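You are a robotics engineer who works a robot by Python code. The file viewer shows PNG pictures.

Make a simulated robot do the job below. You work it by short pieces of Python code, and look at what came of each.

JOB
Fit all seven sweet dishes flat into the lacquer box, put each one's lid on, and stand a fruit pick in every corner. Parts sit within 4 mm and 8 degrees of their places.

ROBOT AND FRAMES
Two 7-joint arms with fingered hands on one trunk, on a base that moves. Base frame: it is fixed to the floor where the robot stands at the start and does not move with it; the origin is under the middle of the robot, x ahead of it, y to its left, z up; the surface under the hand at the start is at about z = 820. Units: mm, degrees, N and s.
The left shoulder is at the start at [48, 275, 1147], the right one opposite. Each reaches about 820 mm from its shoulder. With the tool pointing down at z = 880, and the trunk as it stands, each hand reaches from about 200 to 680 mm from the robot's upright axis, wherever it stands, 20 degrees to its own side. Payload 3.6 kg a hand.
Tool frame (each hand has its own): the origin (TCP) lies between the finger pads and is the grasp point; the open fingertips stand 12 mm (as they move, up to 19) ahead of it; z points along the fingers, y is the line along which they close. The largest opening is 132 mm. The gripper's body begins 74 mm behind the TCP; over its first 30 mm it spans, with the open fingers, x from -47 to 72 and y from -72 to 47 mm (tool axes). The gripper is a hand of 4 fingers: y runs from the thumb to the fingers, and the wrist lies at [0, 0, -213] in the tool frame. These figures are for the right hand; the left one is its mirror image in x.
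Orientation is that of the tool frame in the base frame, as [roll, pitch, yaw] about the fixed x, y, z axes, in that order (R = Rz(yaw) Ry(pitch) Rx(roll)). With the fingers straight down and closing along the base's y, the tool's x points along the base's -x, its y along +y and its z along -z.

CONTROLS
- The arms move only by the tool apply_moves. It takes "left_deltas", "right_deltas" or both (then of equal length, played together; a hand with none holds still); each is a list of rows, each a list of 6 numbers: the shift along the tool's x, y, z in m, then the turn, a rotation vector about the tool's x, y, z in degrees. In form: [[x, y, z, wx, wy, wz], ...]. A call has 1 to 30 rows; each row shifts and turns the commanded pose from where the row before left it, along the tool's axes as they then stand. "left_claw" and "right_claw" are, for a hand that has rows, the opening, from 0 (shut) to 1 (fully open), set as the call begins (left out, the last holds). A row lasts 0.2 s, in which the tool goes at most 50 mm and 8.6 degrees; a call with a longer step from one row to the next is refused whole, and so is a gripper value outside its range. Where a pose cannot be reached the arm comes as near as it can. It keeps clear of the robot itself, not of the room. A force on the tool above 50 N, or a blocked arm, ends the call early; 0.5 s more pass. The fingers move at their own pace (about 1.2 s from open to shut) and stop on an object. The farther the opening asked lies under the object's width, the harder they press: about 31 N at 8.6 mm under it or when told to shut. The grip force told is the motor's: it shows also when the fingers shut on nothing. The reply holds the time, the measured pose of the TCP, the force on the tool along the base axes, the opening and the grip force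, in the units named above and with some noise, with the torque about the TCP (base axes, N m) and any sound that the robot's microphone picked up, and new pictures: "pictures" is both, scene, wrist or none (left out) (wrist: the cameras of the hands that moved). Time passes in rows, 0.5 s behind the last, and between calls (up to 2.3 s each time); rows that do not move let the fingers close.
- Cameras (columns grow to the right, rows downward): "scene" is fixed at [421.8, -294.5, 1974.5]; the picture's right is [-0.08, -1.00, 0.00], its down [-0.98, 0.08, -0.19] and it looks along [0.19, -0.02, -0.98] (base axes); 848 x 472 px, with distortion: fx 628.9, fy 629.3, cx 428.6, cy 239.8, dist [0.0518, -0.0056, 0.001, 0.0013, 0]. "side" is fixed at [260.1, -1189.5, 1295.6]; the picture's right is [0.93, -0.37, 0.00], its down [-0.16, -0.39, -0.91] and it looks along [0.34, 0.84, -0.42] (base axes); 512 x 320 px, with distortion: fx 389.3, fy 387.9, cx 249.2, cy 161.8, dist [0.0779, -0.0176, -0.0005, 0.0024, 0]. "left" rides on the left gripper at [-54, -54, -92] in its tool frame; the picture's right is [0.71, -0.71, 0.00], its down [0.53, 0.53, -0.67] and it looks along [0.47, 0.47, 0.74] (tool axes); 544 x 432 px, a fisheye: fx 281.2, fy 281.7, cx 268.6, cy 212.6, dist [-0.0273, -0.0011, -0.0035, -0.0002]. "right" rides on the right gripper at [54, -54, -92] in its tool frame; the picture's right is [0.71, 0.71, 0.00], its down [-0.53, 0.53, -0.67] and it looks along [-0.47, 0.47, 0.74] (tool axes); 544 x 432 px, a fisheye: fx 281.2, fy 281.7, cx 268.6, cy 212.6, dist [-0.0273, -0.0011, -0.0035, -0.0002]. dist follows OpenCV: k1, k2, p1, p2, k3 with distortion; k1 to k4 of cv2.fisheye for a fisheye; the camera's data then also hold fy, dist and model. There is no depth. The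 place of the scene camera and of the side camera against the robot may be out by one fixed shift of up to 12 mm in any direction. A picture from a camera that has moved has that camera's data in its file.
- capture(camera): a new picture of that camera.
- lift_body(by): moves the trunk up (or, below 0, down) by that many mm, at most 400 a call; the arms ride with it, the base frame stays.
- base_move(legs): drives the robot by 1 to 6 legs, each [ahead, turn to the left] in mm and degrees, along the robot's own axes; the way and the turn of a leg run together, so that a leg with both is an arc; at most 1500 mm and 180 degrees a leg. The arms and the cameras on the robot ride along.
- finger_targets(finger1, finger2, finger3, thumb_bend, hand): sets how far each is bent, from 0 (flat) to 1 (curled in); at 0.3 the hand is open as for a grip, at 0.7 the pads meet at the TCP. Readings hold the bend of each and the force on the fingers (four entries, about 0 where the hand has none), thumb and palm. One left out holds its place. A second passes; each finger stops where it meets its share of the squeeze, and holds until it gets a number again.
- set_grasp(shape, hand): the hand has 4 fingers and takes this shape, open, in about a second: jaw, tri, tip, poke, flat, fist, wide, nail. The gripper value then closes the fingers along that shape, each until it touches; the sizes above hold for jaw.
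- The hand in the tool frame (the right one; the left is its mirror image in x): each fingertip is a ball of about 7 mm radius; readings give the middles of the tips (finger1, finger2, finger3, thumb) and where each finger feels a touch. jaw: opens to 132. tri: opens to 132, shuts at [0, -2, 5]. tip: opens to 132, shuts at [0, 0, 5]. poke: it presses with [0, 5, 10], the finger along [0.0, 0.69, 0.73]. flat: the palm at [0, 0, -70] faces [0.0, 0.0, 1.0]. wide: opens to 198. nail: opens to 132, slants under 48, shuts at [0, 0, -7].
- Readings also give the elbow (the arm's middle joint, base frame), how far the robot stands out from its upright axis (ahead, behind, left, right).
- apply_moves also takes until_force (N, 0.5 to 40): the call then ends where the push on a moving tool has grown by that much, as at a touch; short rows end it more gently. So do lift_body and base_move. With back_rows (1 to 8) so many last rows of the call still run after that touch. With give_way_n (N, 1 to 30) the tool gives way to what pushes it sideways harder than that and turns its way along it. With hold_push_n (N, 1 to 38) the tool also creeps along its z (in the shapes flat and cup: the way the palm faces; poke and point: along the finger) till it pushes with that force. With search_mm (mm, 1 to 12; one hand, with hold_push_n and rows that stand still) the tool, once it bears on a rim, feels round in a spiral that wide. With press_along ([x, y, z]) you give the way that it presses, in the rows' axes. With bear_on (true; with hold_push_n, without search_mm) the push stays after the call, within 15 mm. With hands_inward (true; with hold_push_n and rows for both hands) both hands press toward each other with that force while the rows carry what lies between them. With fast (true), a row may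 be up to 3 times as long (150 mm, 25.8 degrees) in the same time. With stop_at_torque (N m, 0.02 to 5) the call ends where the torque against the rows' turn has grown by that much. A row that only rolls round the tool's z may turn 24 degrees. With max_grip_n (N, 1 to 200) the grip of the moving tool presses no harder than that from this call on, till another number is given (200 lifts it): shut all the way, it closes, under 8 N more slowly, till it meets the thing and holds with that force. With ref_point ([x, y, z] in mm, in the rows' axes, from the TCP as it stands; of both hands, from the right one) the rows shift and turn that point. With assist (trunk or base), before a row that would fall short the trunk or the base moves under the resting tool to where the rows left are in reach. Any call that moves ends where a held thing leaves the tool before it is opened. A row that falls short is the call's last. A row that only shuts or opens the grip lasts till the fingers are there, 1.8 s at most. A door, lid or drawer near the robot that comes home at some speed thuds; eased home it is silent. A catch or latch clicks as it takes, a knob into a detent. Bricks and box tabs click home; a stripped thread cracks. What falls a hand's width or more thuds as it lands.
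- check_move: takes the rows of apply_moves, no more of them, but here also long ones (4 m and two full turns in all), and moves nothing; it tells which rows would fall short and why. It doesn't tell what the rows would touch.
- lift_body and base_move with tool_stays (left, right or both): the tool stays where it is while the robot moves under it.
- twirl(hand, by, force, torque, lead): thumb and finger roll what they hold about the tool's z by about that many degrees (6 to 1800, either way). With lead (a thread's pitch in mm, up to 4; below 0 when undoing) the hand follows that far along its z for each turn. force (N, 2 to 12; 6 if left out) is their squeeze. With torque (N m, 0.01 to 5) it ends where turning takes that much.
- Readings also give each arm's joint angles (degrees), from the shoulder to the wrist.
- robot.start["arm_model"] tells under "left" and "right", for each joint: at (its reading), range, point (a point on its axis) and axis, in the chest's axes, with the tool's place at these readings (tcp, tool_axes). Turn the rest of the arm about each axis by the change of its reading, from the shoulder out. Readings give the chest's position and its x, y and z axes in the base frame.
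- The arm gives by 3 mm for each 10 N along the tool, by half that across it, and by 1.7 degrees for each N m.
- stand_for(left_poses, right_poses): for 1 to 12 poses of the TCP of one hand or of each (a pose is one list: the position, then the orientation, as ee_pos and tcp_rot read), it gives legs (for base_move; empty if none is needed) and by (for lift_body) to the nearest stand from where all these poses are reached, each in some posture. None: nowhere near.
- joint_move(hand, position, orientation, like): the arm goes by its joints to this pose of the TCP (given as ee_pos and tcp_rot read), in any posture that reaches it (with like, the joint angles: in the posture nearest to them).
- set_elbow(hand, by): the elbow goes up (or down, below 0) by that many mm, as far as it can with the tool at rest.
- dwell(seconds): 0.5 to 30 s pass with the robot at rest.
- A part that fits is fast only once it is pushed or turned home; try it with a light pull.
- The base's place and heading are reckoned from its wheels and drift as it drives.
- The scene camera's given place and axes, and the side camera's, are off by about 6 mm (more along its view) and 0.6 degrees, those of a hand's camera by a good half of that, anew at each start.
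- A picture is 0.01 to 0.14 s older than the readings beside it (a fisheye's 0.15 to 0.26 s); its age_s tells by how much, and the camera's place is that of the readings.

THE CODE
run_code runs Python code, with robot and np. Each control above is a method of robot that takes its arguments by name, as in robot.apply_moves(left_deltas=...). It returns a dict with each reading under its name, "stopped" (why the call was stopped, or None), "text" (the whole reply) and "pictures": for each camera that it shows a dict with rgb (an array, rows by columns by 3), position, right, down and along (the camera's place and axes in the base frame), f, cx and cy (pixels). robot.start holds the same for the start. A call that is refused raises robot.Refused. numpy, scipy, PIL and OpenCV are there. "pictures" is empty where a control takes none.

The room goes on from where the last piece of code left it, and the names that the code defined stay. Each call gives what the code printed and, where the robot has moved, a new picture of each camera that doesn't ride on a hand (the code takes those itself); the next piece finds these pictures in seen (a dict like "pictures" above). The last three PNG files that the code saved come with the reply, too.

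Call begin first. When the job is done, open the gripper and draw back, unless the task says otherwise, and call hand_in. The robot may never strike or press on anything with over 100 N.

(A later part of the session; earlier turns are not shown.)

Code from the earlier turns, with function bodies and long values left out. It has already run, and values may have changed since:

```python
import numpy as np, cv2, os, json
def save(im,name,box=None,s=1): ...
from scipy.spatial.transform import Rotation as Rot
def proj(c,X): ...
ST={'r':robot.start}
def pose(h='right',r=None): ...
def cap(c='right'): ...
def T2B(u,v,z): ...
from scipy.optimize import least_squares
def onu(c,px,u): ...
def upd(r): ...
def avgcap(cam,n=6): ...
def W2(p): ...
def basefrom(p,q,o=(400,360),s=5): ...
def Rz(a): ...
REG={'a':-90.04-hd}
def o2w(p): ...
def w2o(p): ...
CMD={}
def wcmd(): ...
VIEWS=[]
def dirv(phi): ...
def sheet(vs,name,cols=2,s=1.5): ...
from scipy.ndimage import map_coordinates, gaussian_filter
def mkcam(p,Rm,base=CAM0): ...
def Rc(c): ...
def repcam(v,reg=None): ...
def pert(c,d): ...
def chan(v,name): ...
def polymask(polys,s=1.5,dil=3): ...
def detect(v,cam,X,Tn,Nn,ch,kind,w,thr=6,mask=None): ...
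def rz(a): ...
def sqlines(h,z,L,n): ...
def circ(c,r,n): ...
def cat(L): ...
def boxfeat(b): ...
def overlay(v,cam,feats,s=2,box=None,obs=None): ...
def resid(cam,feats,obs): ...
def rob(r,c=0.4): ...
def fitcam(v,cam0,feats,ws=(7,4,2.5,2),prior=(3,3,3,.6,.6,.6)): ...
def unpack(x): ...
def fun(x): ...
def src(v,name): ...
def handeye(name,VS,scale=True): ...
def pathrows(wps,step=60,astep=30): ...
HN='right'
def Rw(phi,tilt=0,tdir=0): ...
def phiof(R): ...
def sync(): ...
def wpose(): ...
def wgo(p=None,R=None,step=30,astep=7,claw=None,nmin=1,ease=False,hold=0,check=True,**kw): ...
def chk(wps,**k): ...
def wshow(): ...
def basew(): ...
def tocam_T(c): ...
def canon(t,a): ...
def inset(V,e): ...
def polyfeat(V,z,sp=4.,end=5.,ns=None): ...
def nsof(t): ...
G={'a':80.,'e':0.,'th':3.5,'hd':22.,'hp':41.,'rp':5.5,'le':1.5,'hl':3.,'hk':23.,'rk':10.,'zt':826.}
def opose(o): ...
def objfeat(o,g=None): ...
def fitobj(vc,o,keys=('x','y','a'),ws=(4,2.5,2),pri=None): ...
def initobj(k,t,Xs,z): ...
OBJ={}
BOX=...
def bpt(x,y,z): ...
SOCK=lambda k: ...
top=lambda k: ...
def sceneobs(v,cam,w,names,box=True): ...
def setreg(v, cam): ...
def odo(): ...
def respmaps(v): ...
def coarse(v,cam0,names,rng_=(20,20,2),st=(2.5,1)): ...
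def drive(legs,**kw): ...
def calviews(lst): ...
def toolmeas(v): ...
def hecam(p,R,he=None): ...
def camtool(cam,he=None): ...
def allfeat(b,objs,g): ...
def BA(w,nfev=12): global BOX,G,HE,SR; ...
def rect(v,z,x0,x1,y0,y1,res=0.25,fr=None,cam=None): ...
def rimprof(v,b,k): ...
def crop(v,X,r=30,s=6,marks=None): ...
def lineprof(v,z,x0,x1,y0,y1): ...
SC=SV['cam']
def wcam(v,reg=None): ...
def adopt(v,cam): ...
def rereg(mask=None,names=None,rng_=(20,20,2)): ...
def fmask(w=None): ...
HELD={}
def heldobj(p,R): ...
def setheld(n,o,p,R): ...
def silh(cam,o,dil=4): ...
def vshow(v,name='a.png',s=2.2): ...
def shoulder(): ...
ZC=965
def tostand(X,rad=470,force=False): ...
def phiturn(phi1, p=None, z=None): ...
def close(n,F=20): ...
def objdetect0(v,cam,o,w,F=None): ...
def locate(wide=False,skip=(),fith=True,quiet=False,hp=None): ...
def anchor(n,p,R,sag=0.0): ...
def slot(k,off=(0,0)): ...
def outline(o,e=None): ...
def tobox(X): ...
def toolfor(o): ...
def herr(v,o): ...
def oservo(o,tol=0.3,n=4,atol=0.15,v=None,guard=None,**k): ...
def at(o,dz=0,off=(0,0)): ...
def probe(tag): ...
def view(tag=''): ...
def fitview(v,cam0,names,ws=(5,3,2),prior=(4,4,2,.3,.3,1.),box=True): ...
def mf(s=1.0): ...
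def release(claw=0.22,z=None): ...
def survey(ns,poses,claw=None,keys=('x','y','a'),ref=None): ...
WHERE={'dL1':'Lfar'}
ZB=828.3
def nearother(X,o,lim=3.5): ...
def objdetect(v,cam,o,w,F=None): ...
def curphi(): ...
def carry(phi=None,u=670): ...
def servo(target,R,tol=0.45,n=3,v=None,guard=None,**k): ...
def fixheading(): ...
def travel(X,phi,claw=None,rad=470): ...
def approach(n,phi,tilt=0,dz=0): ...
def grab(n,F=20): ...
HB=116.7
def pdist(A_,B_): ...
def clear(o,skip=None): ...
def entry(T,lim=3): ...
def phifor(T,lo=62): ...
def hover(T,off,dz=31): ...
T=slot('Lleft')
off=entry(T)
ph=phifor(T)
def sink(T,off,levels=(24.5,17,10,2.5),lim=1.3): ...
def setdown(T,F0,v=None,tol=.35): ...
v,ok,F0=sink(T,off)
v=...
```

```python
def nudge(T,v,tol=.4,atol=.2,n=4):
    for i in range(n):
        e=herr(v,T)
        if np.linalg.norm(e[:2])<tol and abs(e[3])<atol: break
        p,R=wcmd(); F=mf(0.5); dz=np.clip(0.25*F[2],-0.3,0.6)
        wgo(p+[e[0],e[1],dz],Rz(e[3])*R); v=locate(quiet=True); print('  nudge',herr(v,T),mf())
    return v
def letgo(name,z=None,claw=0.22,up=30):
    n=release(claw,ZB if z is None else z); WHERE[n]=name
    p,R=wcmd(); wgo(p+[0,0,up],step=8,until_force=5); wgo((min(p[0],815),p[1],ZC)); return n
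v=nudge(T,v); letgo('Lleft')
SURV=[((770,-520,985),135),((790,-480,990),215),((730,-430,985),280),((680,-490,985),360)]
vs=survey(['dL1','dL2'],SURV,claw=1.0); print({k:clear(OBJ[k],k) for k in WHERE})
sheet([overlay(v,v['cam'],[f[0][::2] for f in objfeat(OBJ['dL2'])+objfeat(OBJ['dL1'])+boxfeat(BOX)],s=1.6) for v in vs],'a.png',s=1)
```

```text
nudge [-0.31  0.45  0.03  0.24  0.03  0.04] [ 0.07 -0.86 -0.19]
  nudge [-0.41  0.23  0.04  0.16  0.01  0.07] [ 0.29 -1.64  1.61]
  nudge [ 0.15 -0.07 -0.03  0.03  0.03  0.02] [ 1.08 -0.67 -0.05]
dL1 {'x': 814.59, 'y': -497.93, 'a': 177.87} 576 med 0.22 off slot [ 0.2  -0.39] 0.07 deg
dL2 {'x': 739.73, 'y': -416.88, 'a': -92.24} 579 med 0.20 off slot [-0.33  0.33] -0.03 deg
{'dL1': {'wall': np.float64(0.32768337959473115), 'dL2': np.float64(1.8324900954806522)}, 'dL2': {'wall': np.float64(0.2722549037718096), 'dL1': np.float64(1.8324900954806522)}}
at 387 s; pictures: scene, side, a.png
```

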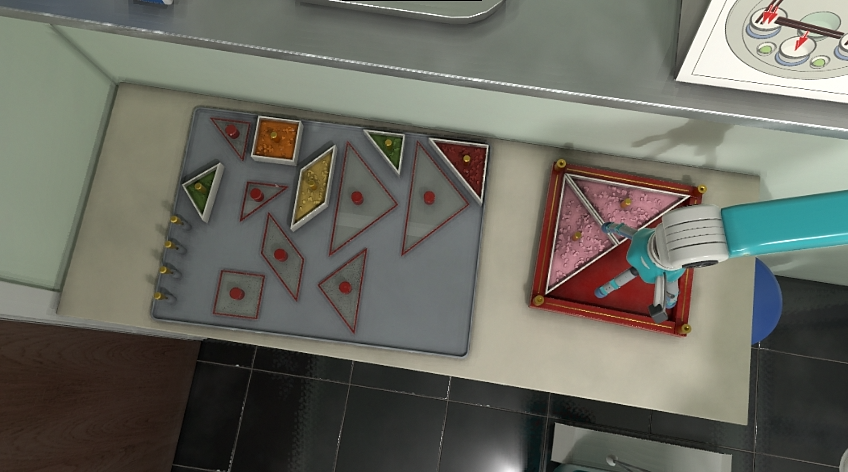

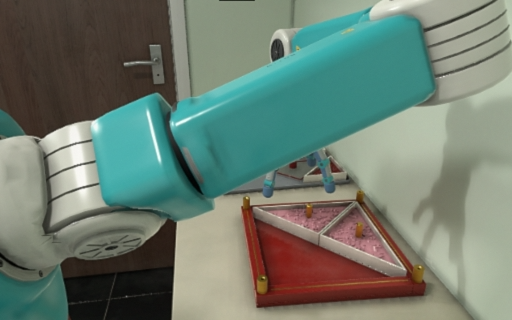

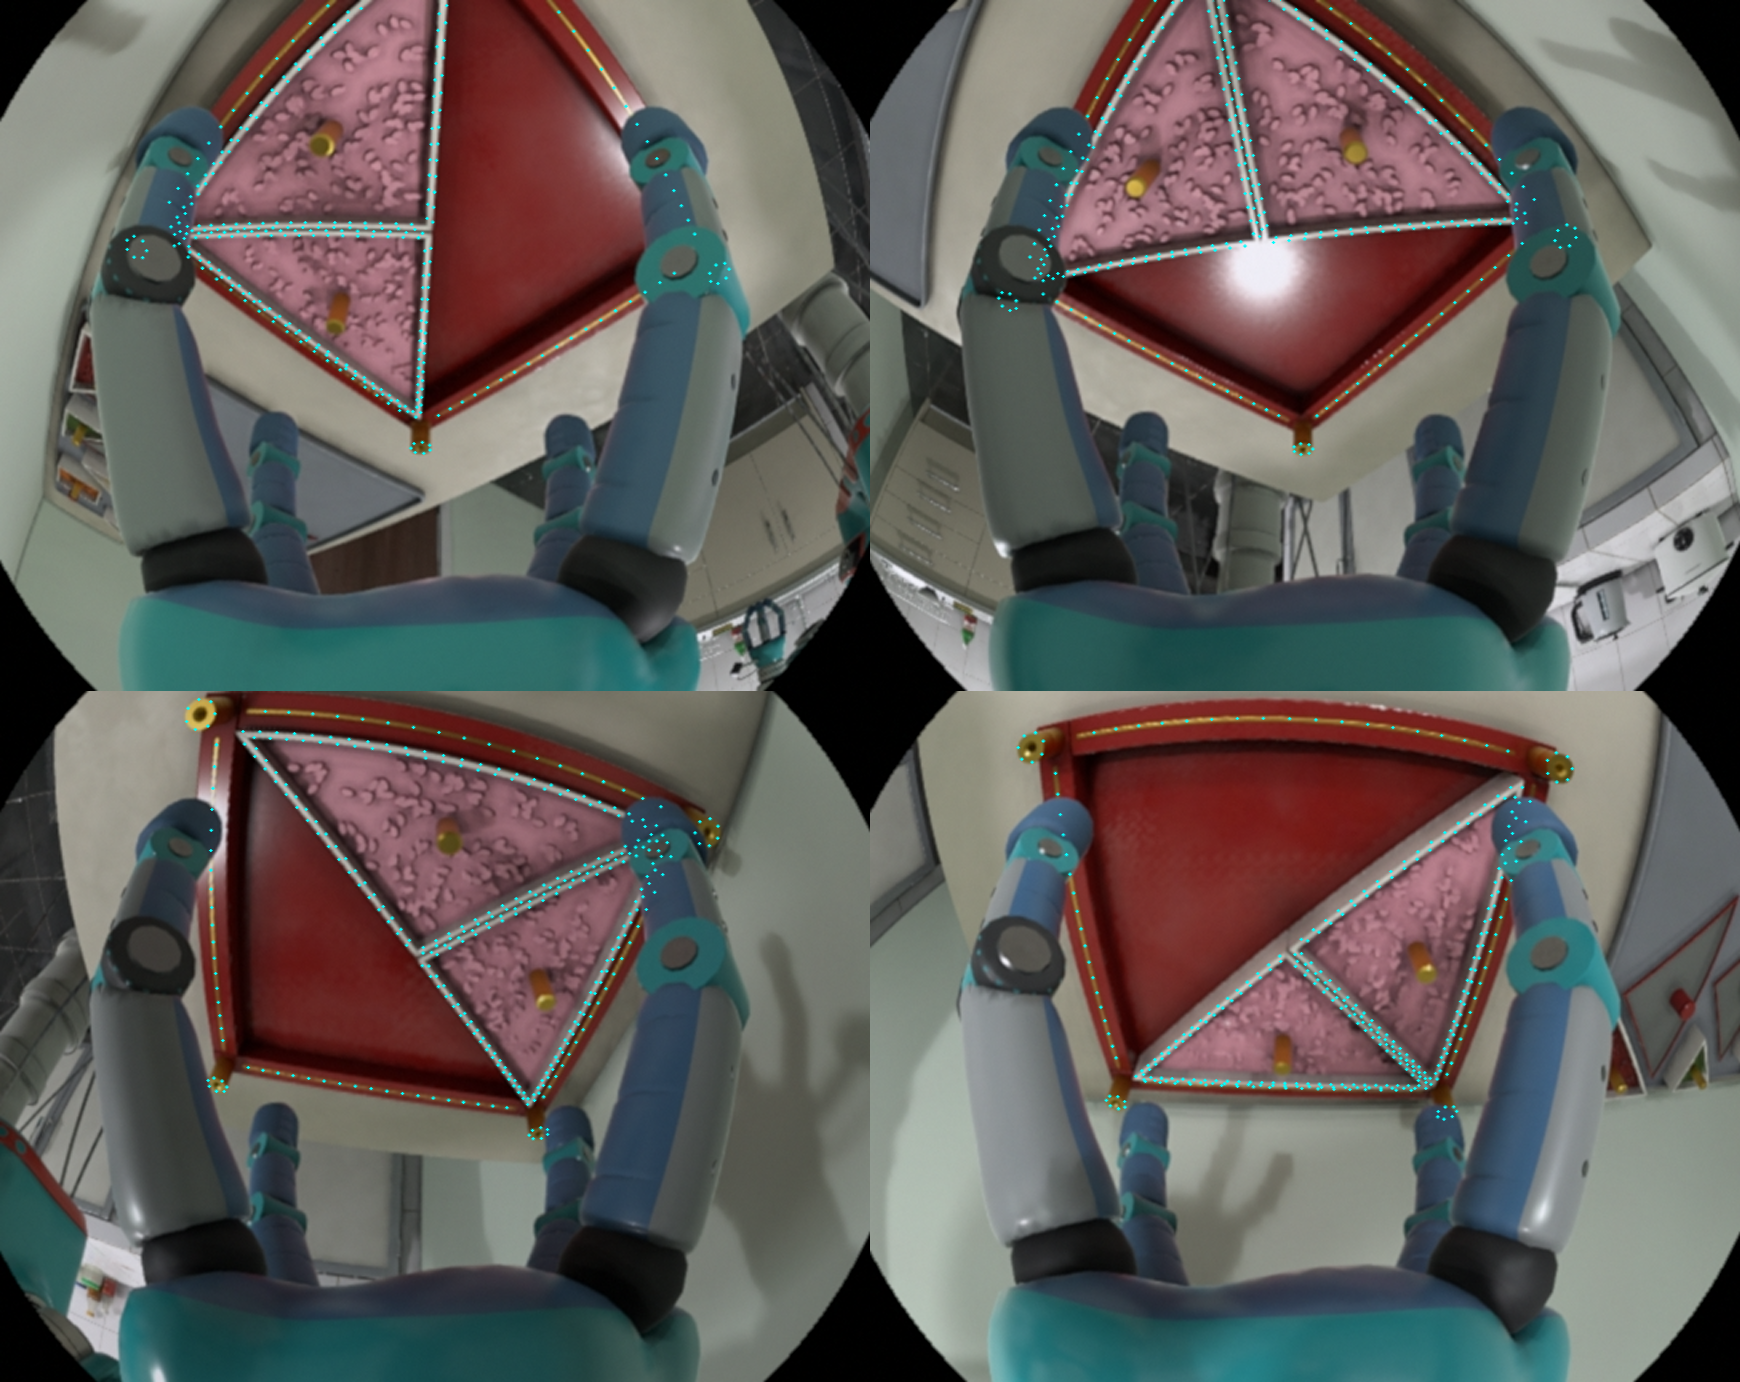

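```python
def sceneobs(v,cam,w,names,box=True):
    F=[];O=[]
    if box:
        for j,f in enumerate(boxfeat(BOX)):
            q,n,ok,b=detect(v,cam,*f,w,thr=4)
            if j==0:
                ok&=map_coordinates(chan(v,'Y'),[q[:,1],q[:,0]],order=1,mode='nearest')>6
                d=cam['position']-f[0]; inw=-(d*f[2]).sum(1)/d[:,2]; g=ok&(inw>(0.8 if not any(k[0]=='l' for k in WHERE) else 0.5))
                if g.any(): ok[g]&=~nearother(f[0][g],{'k':'d','x':0,'y':0,'z':ZB},13)
            F.append(f); O.append((q,n,ok,b))
    for k in names:
        if np.linalg.norm(top(k)-cam['position'])>450: continue
        if k[0]=='d' and k in WHERE and any(l[0]=='l' and WHERE[l]==WHERE[k] for l in WHERE): continue
        Fk=objfeat(OBJ[k]); F+=Fk; O+=objdetect(v,cam,OBJ[k],w,Fk)
    return F,O
travel(top('dM'),360,claw=0.22,rad=500); v=approach('dM',360); wshow(); vshow(v)
S=cap('side'); save(S['rgb'],'b.png',(200,20,460,220),5)
```

```text
v126 TCP [ 672.72 -120.35  964.27] phi 360.06 lean [-0.07 -0.17] | coarse [268.9  -0.5  -3.    0.   86. ] d [-0.31  0.12 -0.32  0.07] n 657 med 0.14 sd [0.2  0.13 0.03]
base [ 156.6  -512.4    89.56]
  servo v128 [-0.    0.16 -0.02] [-0.27 -0.09 -0.01] sd [0.16 0.11 0.03]
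  servo v132 [0.2  0.26 0.73] [-0.07 -0.21 -0.08] sd [0.13 0.15 0.04]
F [-0.    0.16  0.08]
t 407.6 W [ 850.9 -201.6  865.3] phi 360.1 err [-0.8 -0.7 -0.5] [ 0.   0.1 -0. ] F [1.0, -0.9, -0.2] w 30.1 g 0.1 q [  27.  104.  -54.   79.  -68.   65. -154.] elb [ 744. -444. 1190.]
at 408 s; pictures: scene, side, a.png, b.png
```

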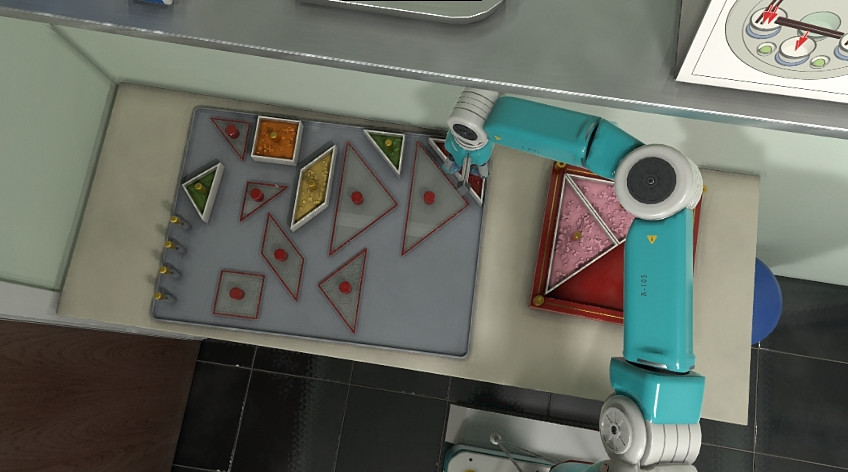

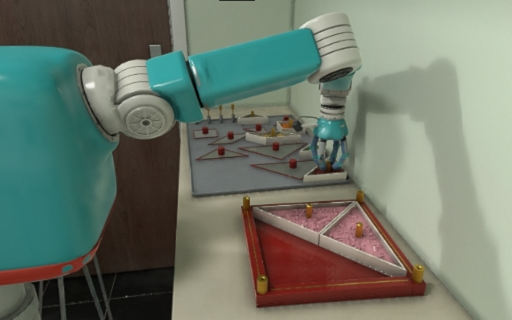

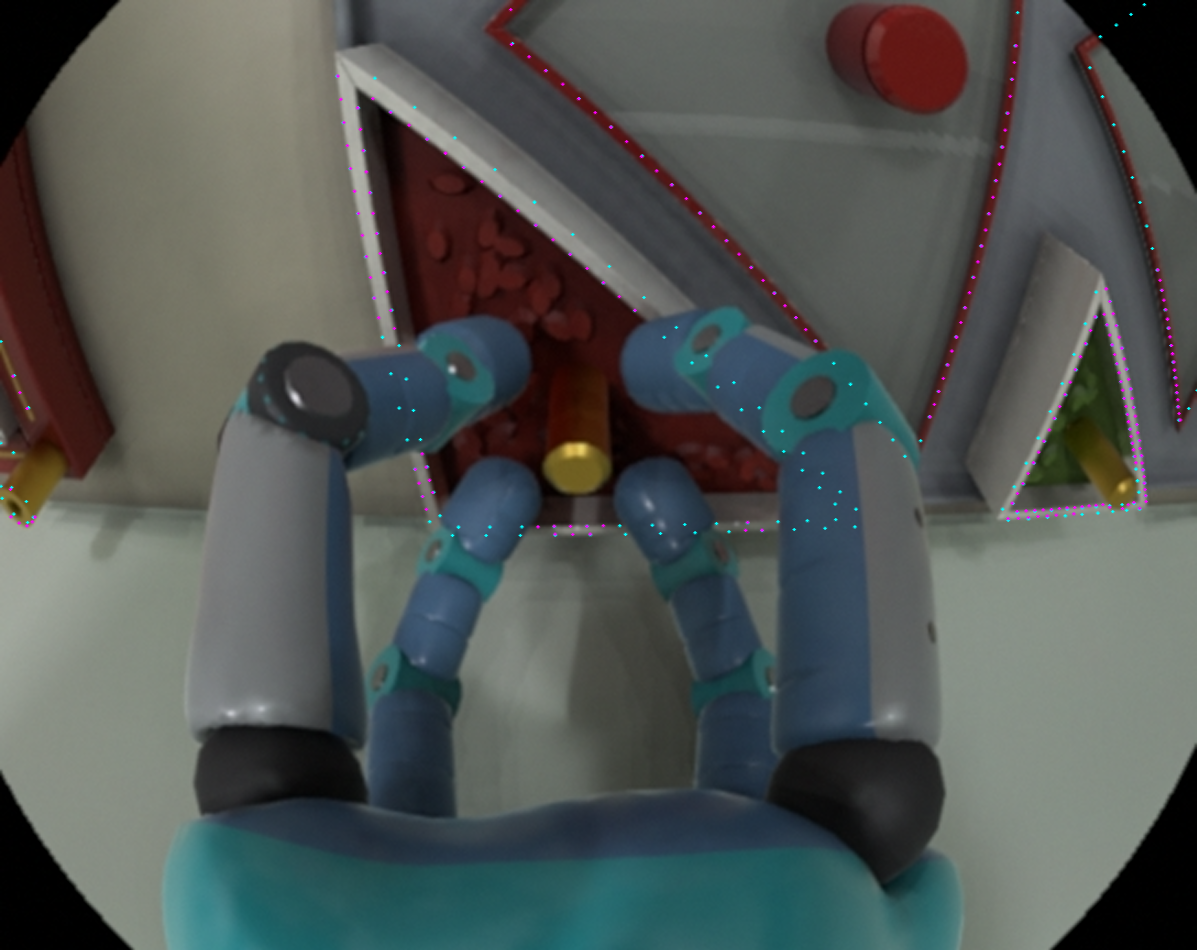

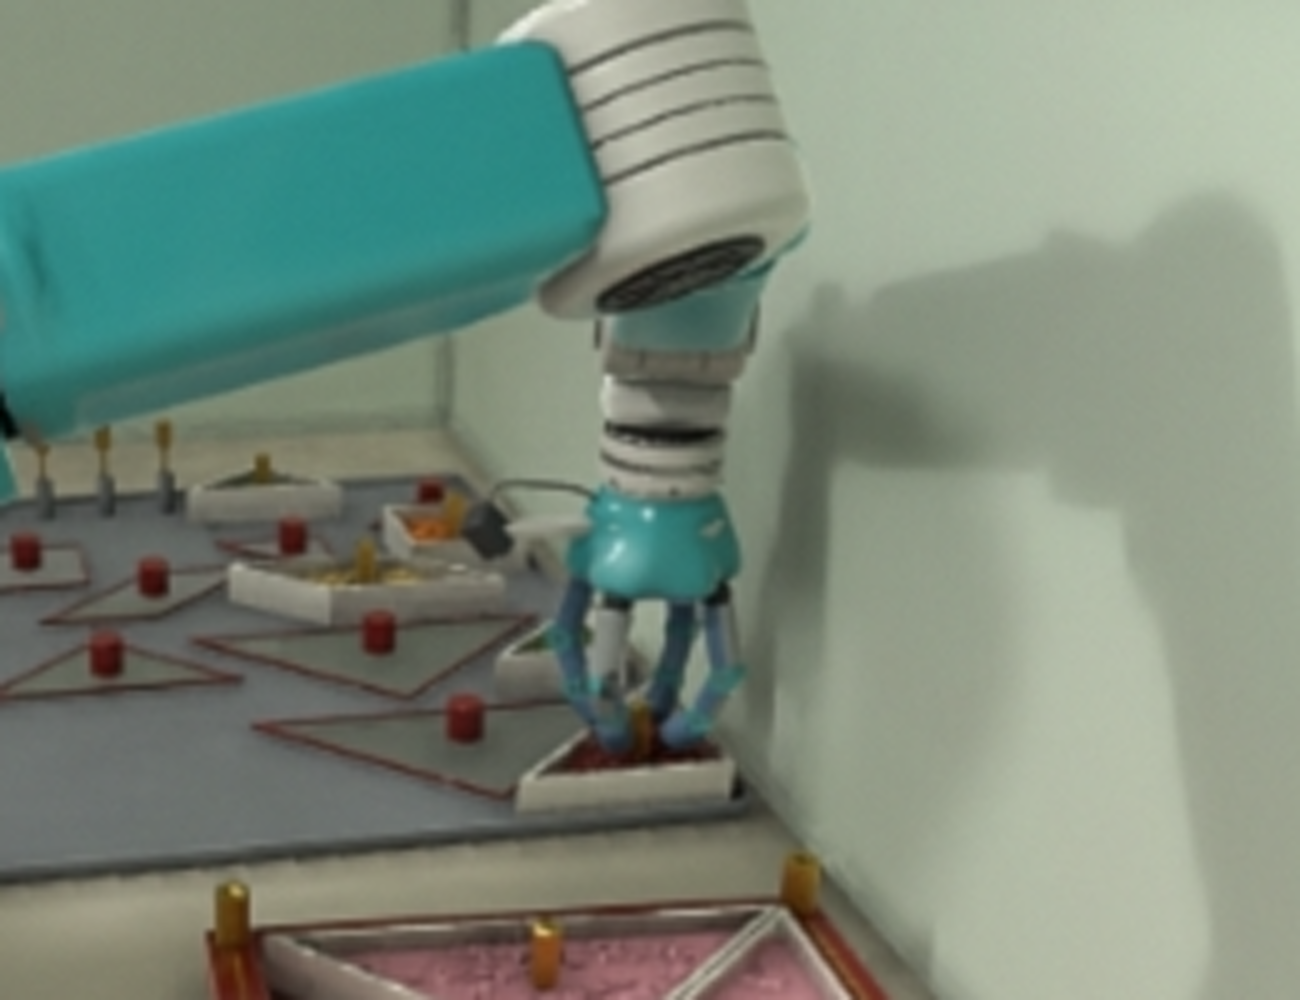

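```python
S=cap('scene'); wr=v['tool'][0]+[0,0,213]
sv={'rgb':S['rgb']}; ring=lambda r,z:circ(wr+[0,0,z],r,48)[0]
save(overlay(sv,SC,[ring(50,0),np.array([[918,y,wr[2]] for y in range(-280,-120,5)]),wr[None]],s=8,box=(430,70,540,180)),'b.png')
v=grab('dM')
T=slot('M'); off=entry(T); ph=phifor(T); print(ph)
travel((T['x'],T['y']),ph); v=hover(T,off); wshow(); vshow(v)
```

```text
grip 8.4 19.7 [17.8, 17.4, 17.4, 0.0, 18.2, 0.0] F [-0.06, -0.05, -0.02]
v133 TCP [ 851.58 -201.08  865.35] phi 360.07 lean [-0.26  0.13] | d [-0.28 -0.21  0.37 -0.01] n 179 med 0.16 sd [0.2  0.19 0.04]
    held [ 851.77 -201.57  825.55  -44.17    0.06    0.04] n 49 med 0.23 inhand [-0.54 -0.21  3.8 ]
v134 TCP [ 852.23 -201.05  879.57] phi 360.00 lean [-0.17  0.2 ] | d [-0.49 -0.44 -0.76 -0.11] n 214 med 0.18 sd [0.18 0.15 0.04]
    held [ 852.67 -201.33  839.91  -44.27    0.07   -0.1 ] n 49 med 0.27 inhand [-0.51  0.03  3.65]
F [-0.34  0.06 -1.24]
entry [2.13 1.6  1.6 ] final {'wall': 0.68}
267.0612374009227
v135 TCP [ 665.48 -617.11  965.37] phi 266.76 lean [ 0.12 -0.13] | coarse [36.3  2.   4.5  1.   9.5] d [ 0.03  0.54 -0.15 -0.88] n 94 med 0.08 sd [0.41 0.38 0.08]
    held [ 665.13 -617.77  925.86 -137.59   -0.4     0.03] n 51 med 0.30 inhand [-0.52  0.07  3.51]
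base [  147.05 -1015.34    89.37]
  v136 err [-0.05  0.33  0.17 -0.14  0.09 -0.13] sd [0.22 0.3  0.08] F [-0.18, 0.04, -1.03]
  v137 err [ 0.58 -0.13  0.29 -0.09  0.08 -0.12] sd [0.2  0.25 0.07] F [0.06, -0.02, -1.39]
  v138 err [-0.09  0.03  0.27  0.42  0.05  0.36] sd [0.2  0.26 0.07] F [0.13, 0.24, -1.13]
  v139 err [-0.23 -0.2  -0.32 -0.06 -0.38 -0.19] sd [0.21 0.25 0.07] F [0.25, 0.19, -1.1]
  v140 err [ 0.53 -0.33  0.22 -0.2   0.26 -0.11] sd [0.2  0.26 0.07] F [-0.17, 0.29, -1.25]
  v141 err [-0.83 -0.59 -0.27 -0.07 -0.29  0.31] sd [0.2  0.25 0.06] F [-0.24, 0.04, -0.57]
t 436.6 W [ 658.4 -568.7  899.8] phi 267.2 err [-0.1 -1.1  0.6] [-0.  0.  0.] F [1.0, -0.3, 0.0] w 8.2 g 19.7 q [ 50.  83. -49.  91. -90.  86. -24.] elb [ 719. -857. 1132.]
at 437 s; pictures: scene, side, b.png, a.png
```

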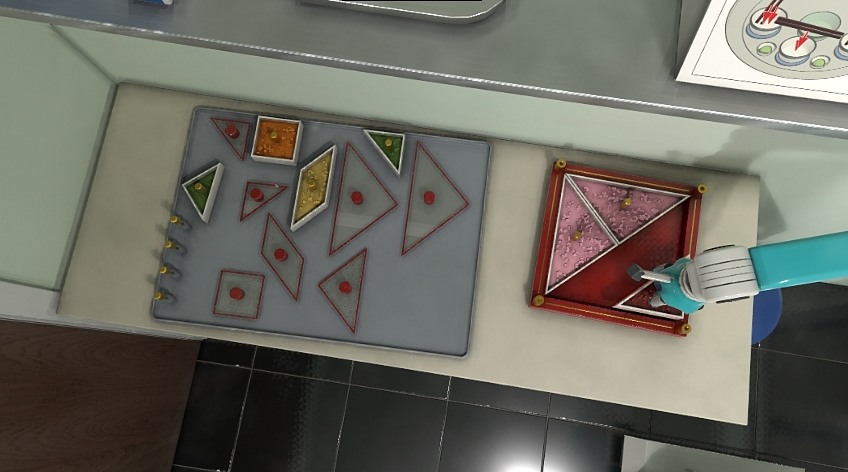

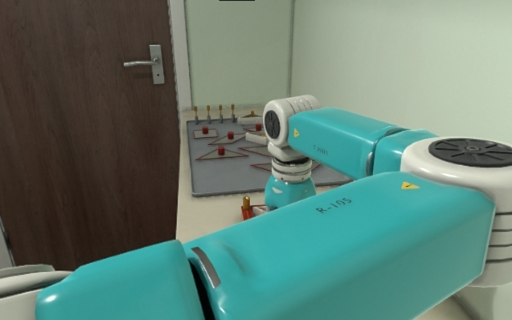

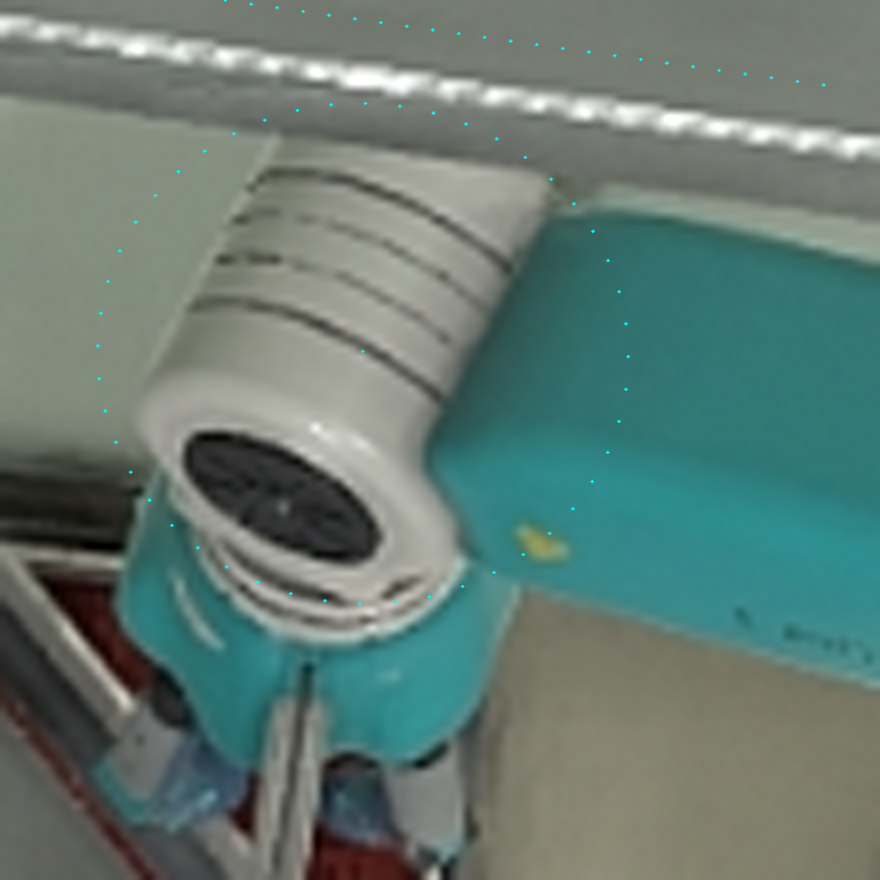

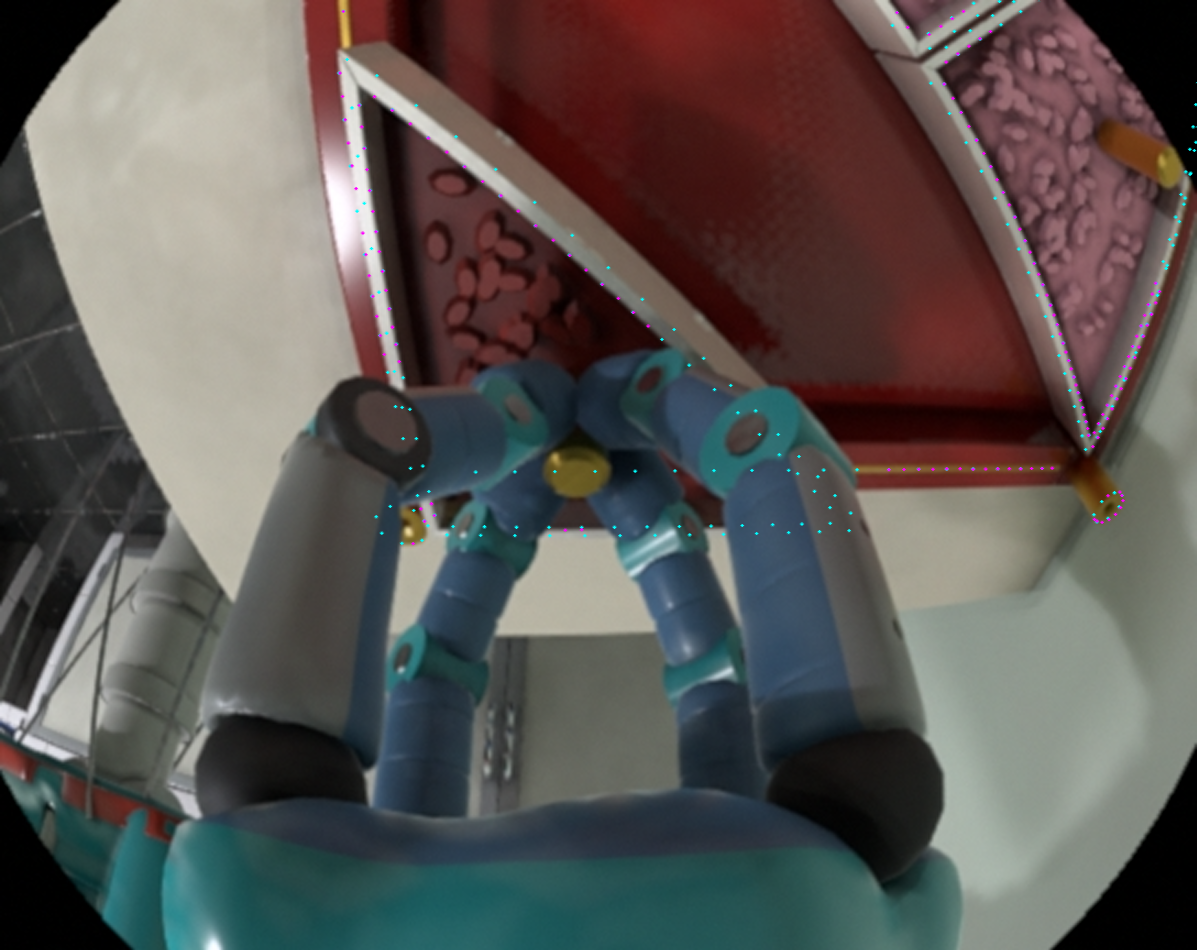

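```python
def postfeat(o,hp=None,rp=None,off=(0,0)):
    Q,t=opose(o); F=circ([off[0],off[1],G['hp'] if hp is None else hp],G['rp'] if rp is None else rp,28); return (F[0]@Q.T+t,F[1]@Q.T,F[2]@Q.T,'Y','fall')
def postdet(v,cam,f,w):
    nm=np.zeros((432,544),bool); q,n,ok,b=detect(v,cam,*f,w,thr=4,mask=nm); d=cam['position']-f[0]
    ok&=(d*f[2]).sum(1)/np.linalg.norm(d[:,:2],axis=1)<0.12; return q,n,ok,b
old={'dL1':dict(k='d',t='L',x=641.46,y=-205.49,a=91.67,z=826.),'dL2':dict(k='d',t='L',x=556.18,y=-128.99,a=136.68,z=826.),'dM':dict(k='d',t='M',x=851.88,y=-200.72,a=316.66,z=826.)}
G['rp']=5.8
for i,n in [(55,'dL1'),(56,'dL1'),(57,'dL1'),(58,'dL1'),(102,'dL2'),(104,'dL2'),(105,'dL2'),(128,'dM'),(131,'dM'),(132,'dM')]:
    v=VIEWS[i]; o=old[n]; ob=postdet(v,v['cam'],postfeat(o),2.5)
    s=least_squares(lambda x:rob(resid(v['cam'],[postfeat({**o,'x':o['x']+x[0],'y':o['y']+x[1]},46,x[2])],[ob])),[0,0,5.8])
    print(i,n,ob[2].sum(),'along/side',rz(-phiof(v['tool'][1]))[:2,:2]@s.x[:2],'r %.2f'%s.x[2],np.abs(s.fun).mean().round(2))
v=VIEWS[-1]; h=v['ho']; ob=postdet(v,v['cam'],postfeat(h),3)
save(overlay(v,v['cam'],objfeat(h)+[postfeat(h)],obs=list(v['hO'])+[ob],s=5,box=(140,10,400,260)),'a.png')
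```

```text
55 dL1 16 along/side [-0.01 -0.21] r 6.01 0.15
56 dL1 16 along/side [-0.14  0.02] r 6.02 0.15
57 dL1 16 along/side [-0.4  -0.14] r 6.02 0.22
58 dL1 13 along/side [-0.5  -0.13] r 5.99 0.2
102 dL2 16 along/side [-0.29  0.05] r 6.07 0.18
104 dL2 15 along/side [-0.49  0.  ] r 6.12 0.17
105 dL2 16 along/side [-0.58  0.01] r 6.05 0.24
128 dM 16 along/side [-0.33 -0.11] r 6.16 0.1
131 dM 14 along/side [-0.76  0.03] r 6.32 0.21
132 dM 12 along/side [-0.92  0.03] r 6.33 0.24
at 437 s; pictures: a.png
```

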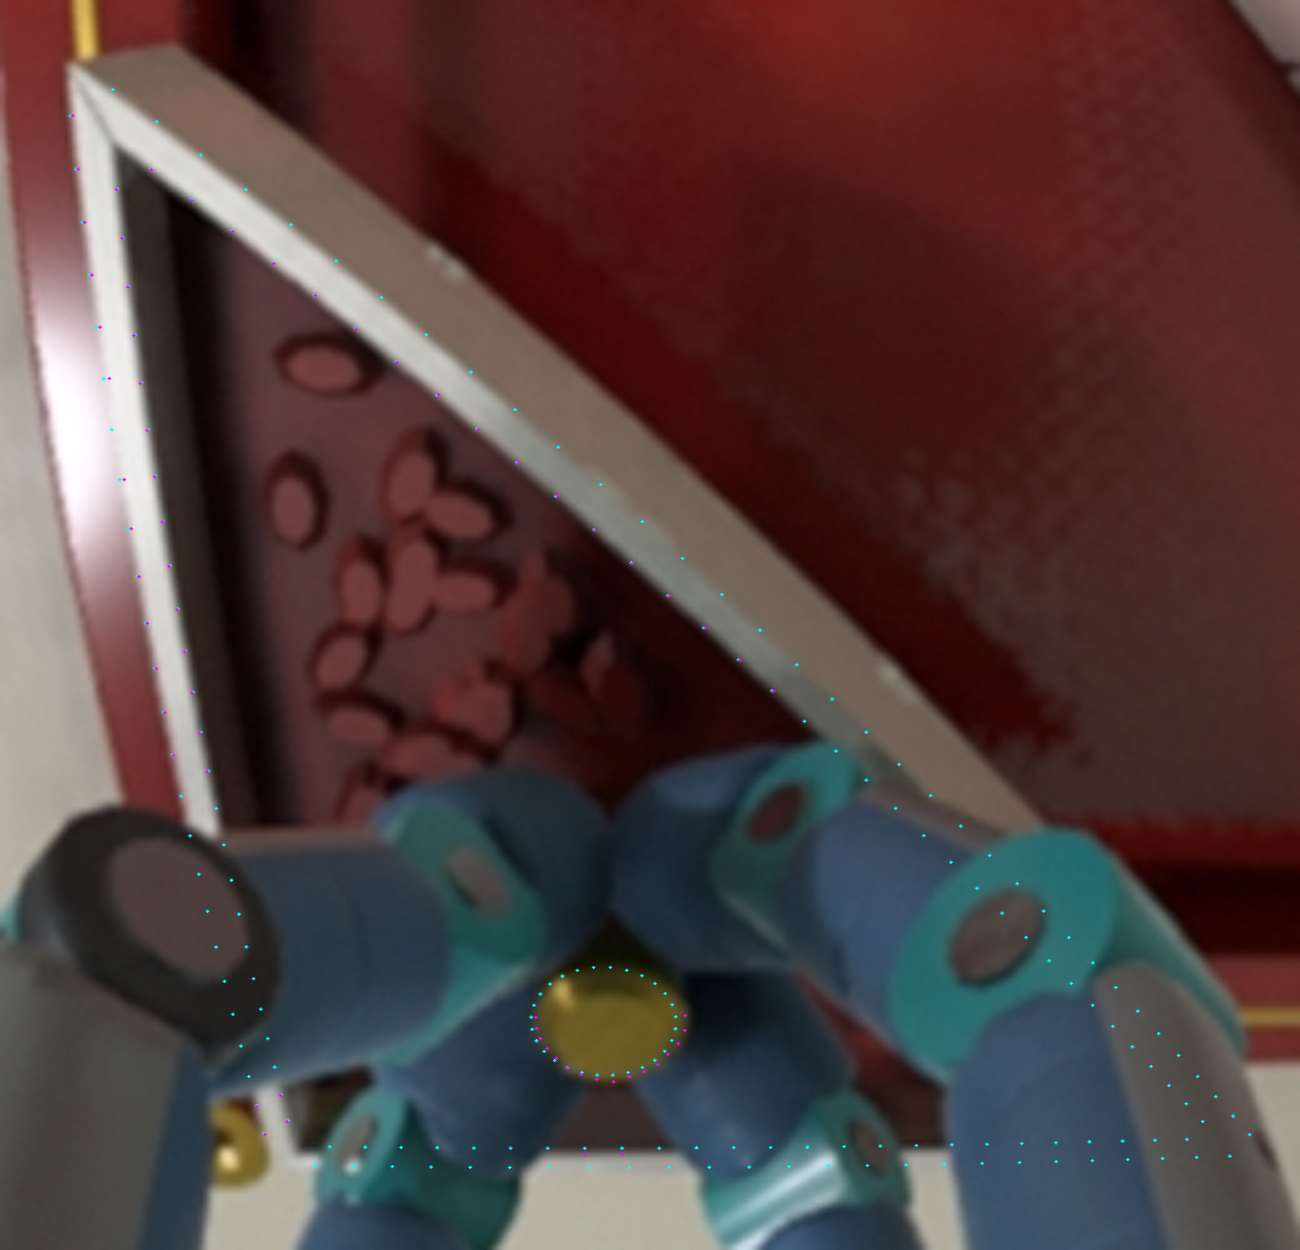

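```python
G.update(hp=45.4,rp=6.05)
def fitheld(v,c,o,pri,ws=(5,3,2)):
    keys=('x','y','z','a','rx','ry'); o0=dict(o); x=np.zeros(6); mk=lambda x:{**o0,**{k:o0.get(k,0)+x[i] for i,k in enumerate(keys)}}
    pr=np.array([pri[k] for k in keys],float); feats=lambda o:objfeat(o)+([postfeat(o)] if o['k']=='d' else [])
    for w in ws:
        oo=mk(x); OB=objdetect(v,c,oo,w)+([postdet(v,c,postfeat(oo),w)] if o['k']=='d' else [])
        x=least_squares(lambda x:np.r_[rob(resid(c,feats(mk(x)),OB),max(0.4,w/5))/0.5,x/pr],x).x
    return mk(x),OB,resid(c,feats(mk(x)),OB)
ST['fresh']=True; _sync=sync
def sync(): CMD['p'],CMD['R']=pose(HN); ST['fresh']=True
def adopt(v,cam):
    p,R=camtool(cam); pm,Rm=toolmeas(v); pc,Rcm=wcmd()
    a=REG['a']+(R*(Rz(REG['a'])*Rm).inv()).as_rotvec(degrees=True)[2]
    t=p-Rz(a).apply(pm); t[2]=0; REG.update(a=a,t=t)
    moved=np.linalg.norm(pc-ST.get('lastc',pc+1e3)); al=1.0 if ST['fresh'] else (0.8 if moved>50 else (0.45 if moved>1e-6 else 0.15))
    if np.linalg.norm(p-pc)>2.5: al=1.0
    pn=pc+al*(p-pc); Rn=Rot.from_rotvec(al*(R*Rcm.inv()).as_rotvec())*Rcm
    CMD['p']=w2o(pn); CMD['R']=Rz(-REG['a'])*Rn; ST['fresh']=False; ST['lastc']=pn; v['tool']=(p,R); return p,R
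def locate(wide=False,skip=(),fith=True,quiet=False,hp=None):
    v=view('loc'); fm=fmask(); v['mask']=fm; c0=wcam(v)
    names=[k for k in OBJ if k!=HELD.get('n') and k not in skip]
    if HELD:
        pt,Rt=camtool(c0); ho=heldobj(pt,Rt)
        if fith:
            keep=dict(HELD); HELD.update(HELD['ref']); hr_=heldobj(pt,Rt); HELD.update(keep)
            ho.update(z=hr_['z'],rx=hr_['rx'],ry=hr_['ry'])
            ho,OB,hr=fitheld(v,c0,ho,hp or {'x':1.5,'y':1.5,'z':.3,'a':2,'rx':.12,'ry':.12}); setheld(HELD['n'],ho,pt,Rt); v['hO']=OB
        v['mask']=fm|silh(c0,ho)
    b=None
    if wide: c0,b=coarse(v,c0,names,(18,18,2))
    cam,d,r=fitview(v,c0,names,ws=(5,3,2) if wide else (4,2.5,2),prior=(4,4,.6,.08,.08,1.) if wide else (1.5,1.5,.6,.08,.08,.3))
    p,R=adopt(v,cam); zt=R.apply([0,0,1]); s='v%d TCP %s phi %.2f lean %s | %sd %s n %d med %.2f sd %s'%(v['i'],p,phiof(R),np.degrees(zt[:2]),('coarse %s '%b.round(1) if wide else ''),d[[0,1,2,5]],len(r),np.median(abs(r)),np.sqrt(np.diag(v['cov']))[[0,1,5]])
    if HELD:
        v['ho']=heldobj(p,R)
        if fith: s+='\n    held %s n %d med %.2f inhand %s'%(np.array([v['ho'][k] for k in ('x','y','z','a','rx','ry')]),len(hr),np.median(abs(hr)),R.inv().apply(opose(v['ho'])[0]@[0,0,36 if ho['k']=='d' else 18]+opose(v['ho'])[1]-p))
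    if not quiet: print(s)
    return v
def nudge(T,v,tol=.4,atol=.2,n=4):
    for i in range(n):
        e=herr(v,T)
        if np.linalg.norm(e[:2])<tol and abs(e[3])<atol: break
        p,R=wcmd(); F=mf(0.5); dz=np.clip(0.25*F[2],-0.3,0.6)
        wgo(p+[e[0],e[1],dz],Rz(e[3])*R); v=locate(quiet=True); print('  nudge',herr(v,T),mf())
    return v
def setdown(T,F0,v=None,tol=.5):
    v=oservo(at(T,2.2),tol=tol,atol=.3,n=2,v=v)
    for i in range(8):
        wgo(*toolfor(at(T,1.0-0.8*i))); F=mf()
        if F[2]>0.15 and F[2]-F0[2]>0.8: break
    v=locate(quiet=True); print('  down after',i+1,'F',F,'err',herr(v,T)); return v
v=locate()
v,ok,F0=sink(T,off,levels=(17,9,2.5))
if ok:
    v=setdown(T,F0,v); v=nudge(T,v)
vshow(v)
```

```text
v142 TCP [ 658.45 -567.62  899.19] phi 267.23 lean [0.46 0.56] | d [ 0.04 -0.01 -0.51 -0.  ] n 103 med 0.14 sd [0.2  0.25 0.06]
    held [ 658.56 -567.84  860.11 -137.07    0.29   -0.23] n 65 med 0.30 inhand [-0.34  0.28  3.08]
  dz 17 err [ 0.47  0.99  0.68 -0.16  0.32 -0.25] dF [0.21 0.03 0.  ]
  dz 9 err [-0.4   0.34  0.61  0.23  0.04 -0.  ] dF [ 0.13  0.2  -0.17]
  dz 2.5 err [ 0.66 -0.28 -0.45  0.21  0.09  0.02] dF [ 0.2   0.01 -0.25]
  v145 err [-1.   -1.82 -0.75  0.21  0.09  0.02] sd [0.2  0.25 0.08] F [0.16, -0.05, -1.23]
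  v146 err [-0.4  -0.34 -0.57  0.19  0.03  0.  ] sd [0.2  0.27 0.08] F [-0.07, -0.1, -1.27]
  v147 err [-0.09  0.08 -0.23  0.19  0.02 -0.  ] sd [0.2  0.27 0.09] F [-0.3, 0.23, -1.18]
  down after 4 F [1.38 0.78 1.68] err [-0.21  0.2   0.19 -0.36  0.03 -0.03]
  nudge [-0.24 -0.02  0.22 -0.35  0.08 -0.01] [ 0.86 -0.76  2.29]
  nudge [ 0.3   0.26  0.17 -0.02  0.08  0.02] [ 0.83  0.26 -0.08]
at 464 s; pictures: scene, side, a.png
```

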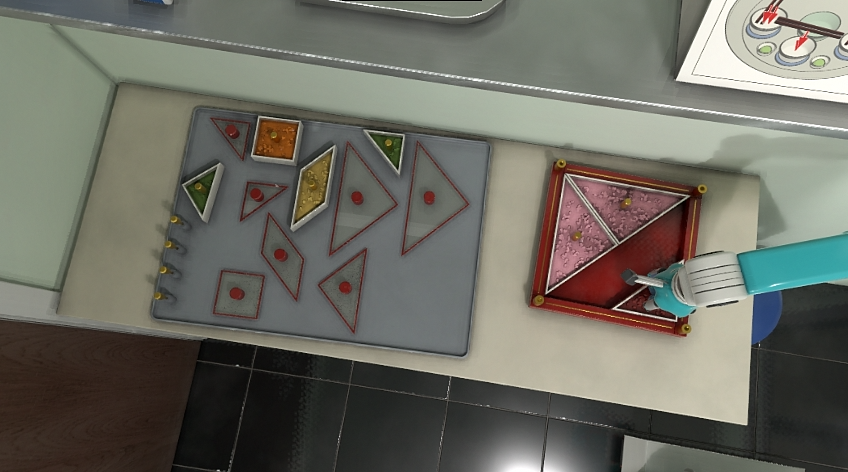

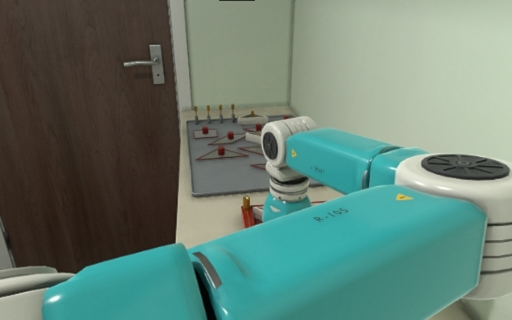

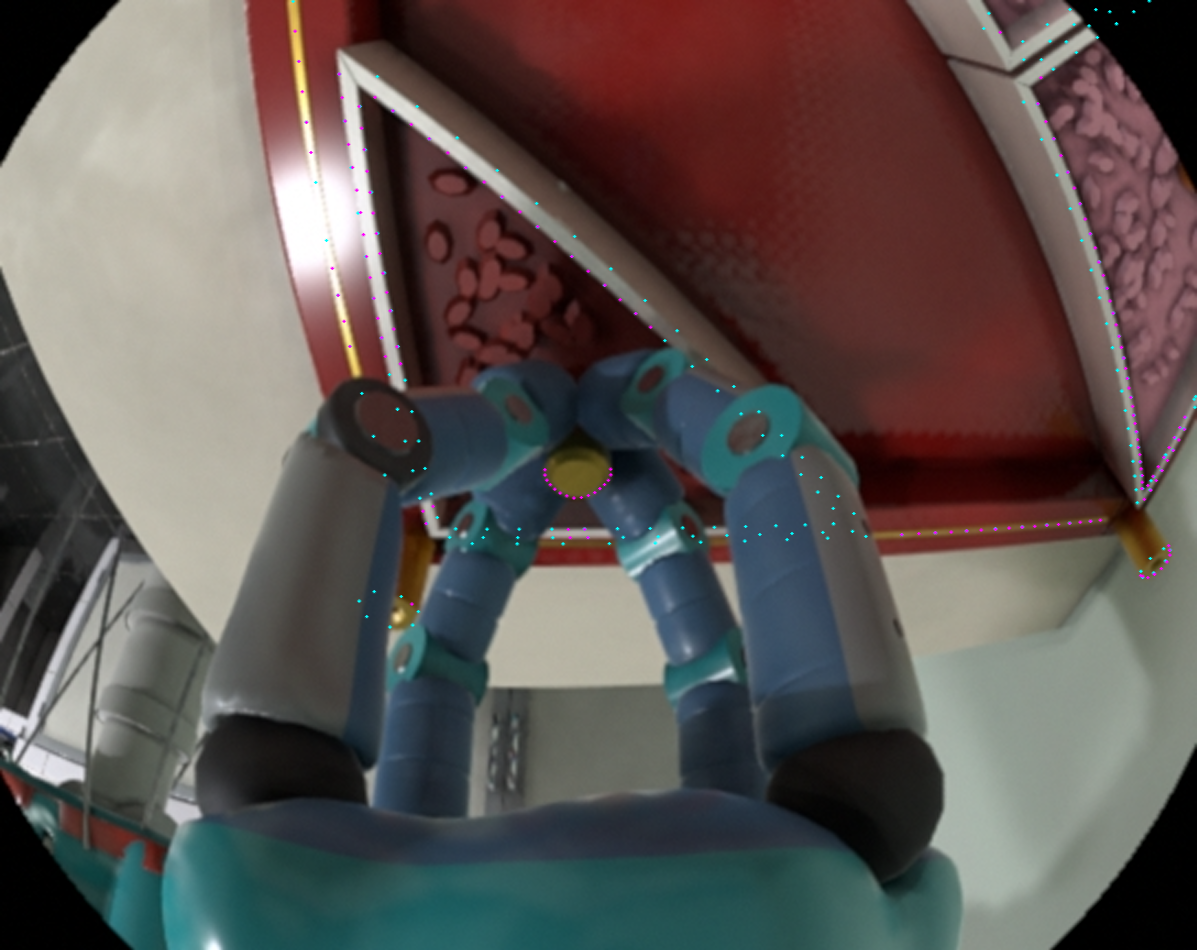

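```python
letgo('M')
def boxsurvey(ns,poses=SURV,keys=('x','y','a'),img=True):
    carry(); 
    if tostand((740,-450)): locate(wide=True,quiet=True)
    ps=poses if curphi()<250 else poses[::-1]
    vs=survey(ns,ps,claw=1.0,keys=keys)
    for k in WHERE:
        if k[0]=='d': print(k,{a:round(float(b),2) for a,b in clear(OBJ[k],k).items() if b<6})
    if img: sheet([overlay(v,v['cam'],[f[0][::3] for n in ns for f in objfeat(OBJ[n])],s=1.5) for v in vs],'b.png',s=1)
    return vs
vs=boxsurvey(['dM','dL1','dL2'])
travel(top('dP'),360,claw=0.22); v=approach('dP',360); v=grab('dP'); vshow(v)
```

```text
dM {'x': 655.58, 'y': -569.96, 'a': -137.19} 426 med 0.37 off slot [-0.15 -0.11] 0.02 deg
dL1 {'x': 814.53, 'y': -497.98, 'a': 177.82} 563 med 0.20 off slot [ 0.14 -0.45] 0.02 deg
dL2 {'x': 739.68, 'y': -416.89, 'a': -92.25} 580 med 0.16 off slot [-0.39  0.32] -0.05 deg
dL1 {'wall': 0.49, 'dL2': 1.93}
dL2 {'wall': 0.26, 'dL1': 1.93}
dM {'wall': 0.5}
v156 TCP [672.75  94.39 963.29] phi 360.26 lean [0.12 0.04] | coarse [149.4  -3.    2.    0.   33.7] d [-0.38 -1.66  0.32  0.23] n 470 med 0.07 sd [0.18 0.12 0.02]
base [ 157.6  -308.02   89.55]
  servo v160 [ 0.17 -0.03  0.34] [ 0.08 -0.04  0.23] sd [0.15 0.11 0.03]
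  servo v164 [ 0.29 -0.21 -0.33] [-0.28 -0.23 -0.04] sd [0.14 0.11 0.03]
F [0.13 0.02 0.02]
grip 0.0 20.0 [0.0, 0.0, 0.0, 0.0, 0.1, 0.0] F [0.02, -0.17, 0.17]
v165 TCP [761.07  72.04 866.87] phi 360.04 lean [-0.2   0.29] | d [-0.19 -0.11 -0.51 -0.01] n 328 med 0.16 sd [0.14 0.11 0.03]
    held [761.5   73.94 826.24   1.71   0.15   0.1 ] n 2 med 0.05 inhand [0.9  1.63 4.64]
v166 TCP [761.82  72.23 880.64] phi 360.02 lean [-0.18  0.3 ] | d [ 0.2  -0.22 -0.64 -0.05] n 356 med 0.14 sd [0.14 0.11 0.03]
    held [764.16  75.44 839.56   0.98   0.01  -0.02] n 14 med 0.07 inhand [0.58 3.91 5.09]
F [-0.32 -0.03  0.07]
at 527 s; pictures: scene, side, b.png, a.png
```

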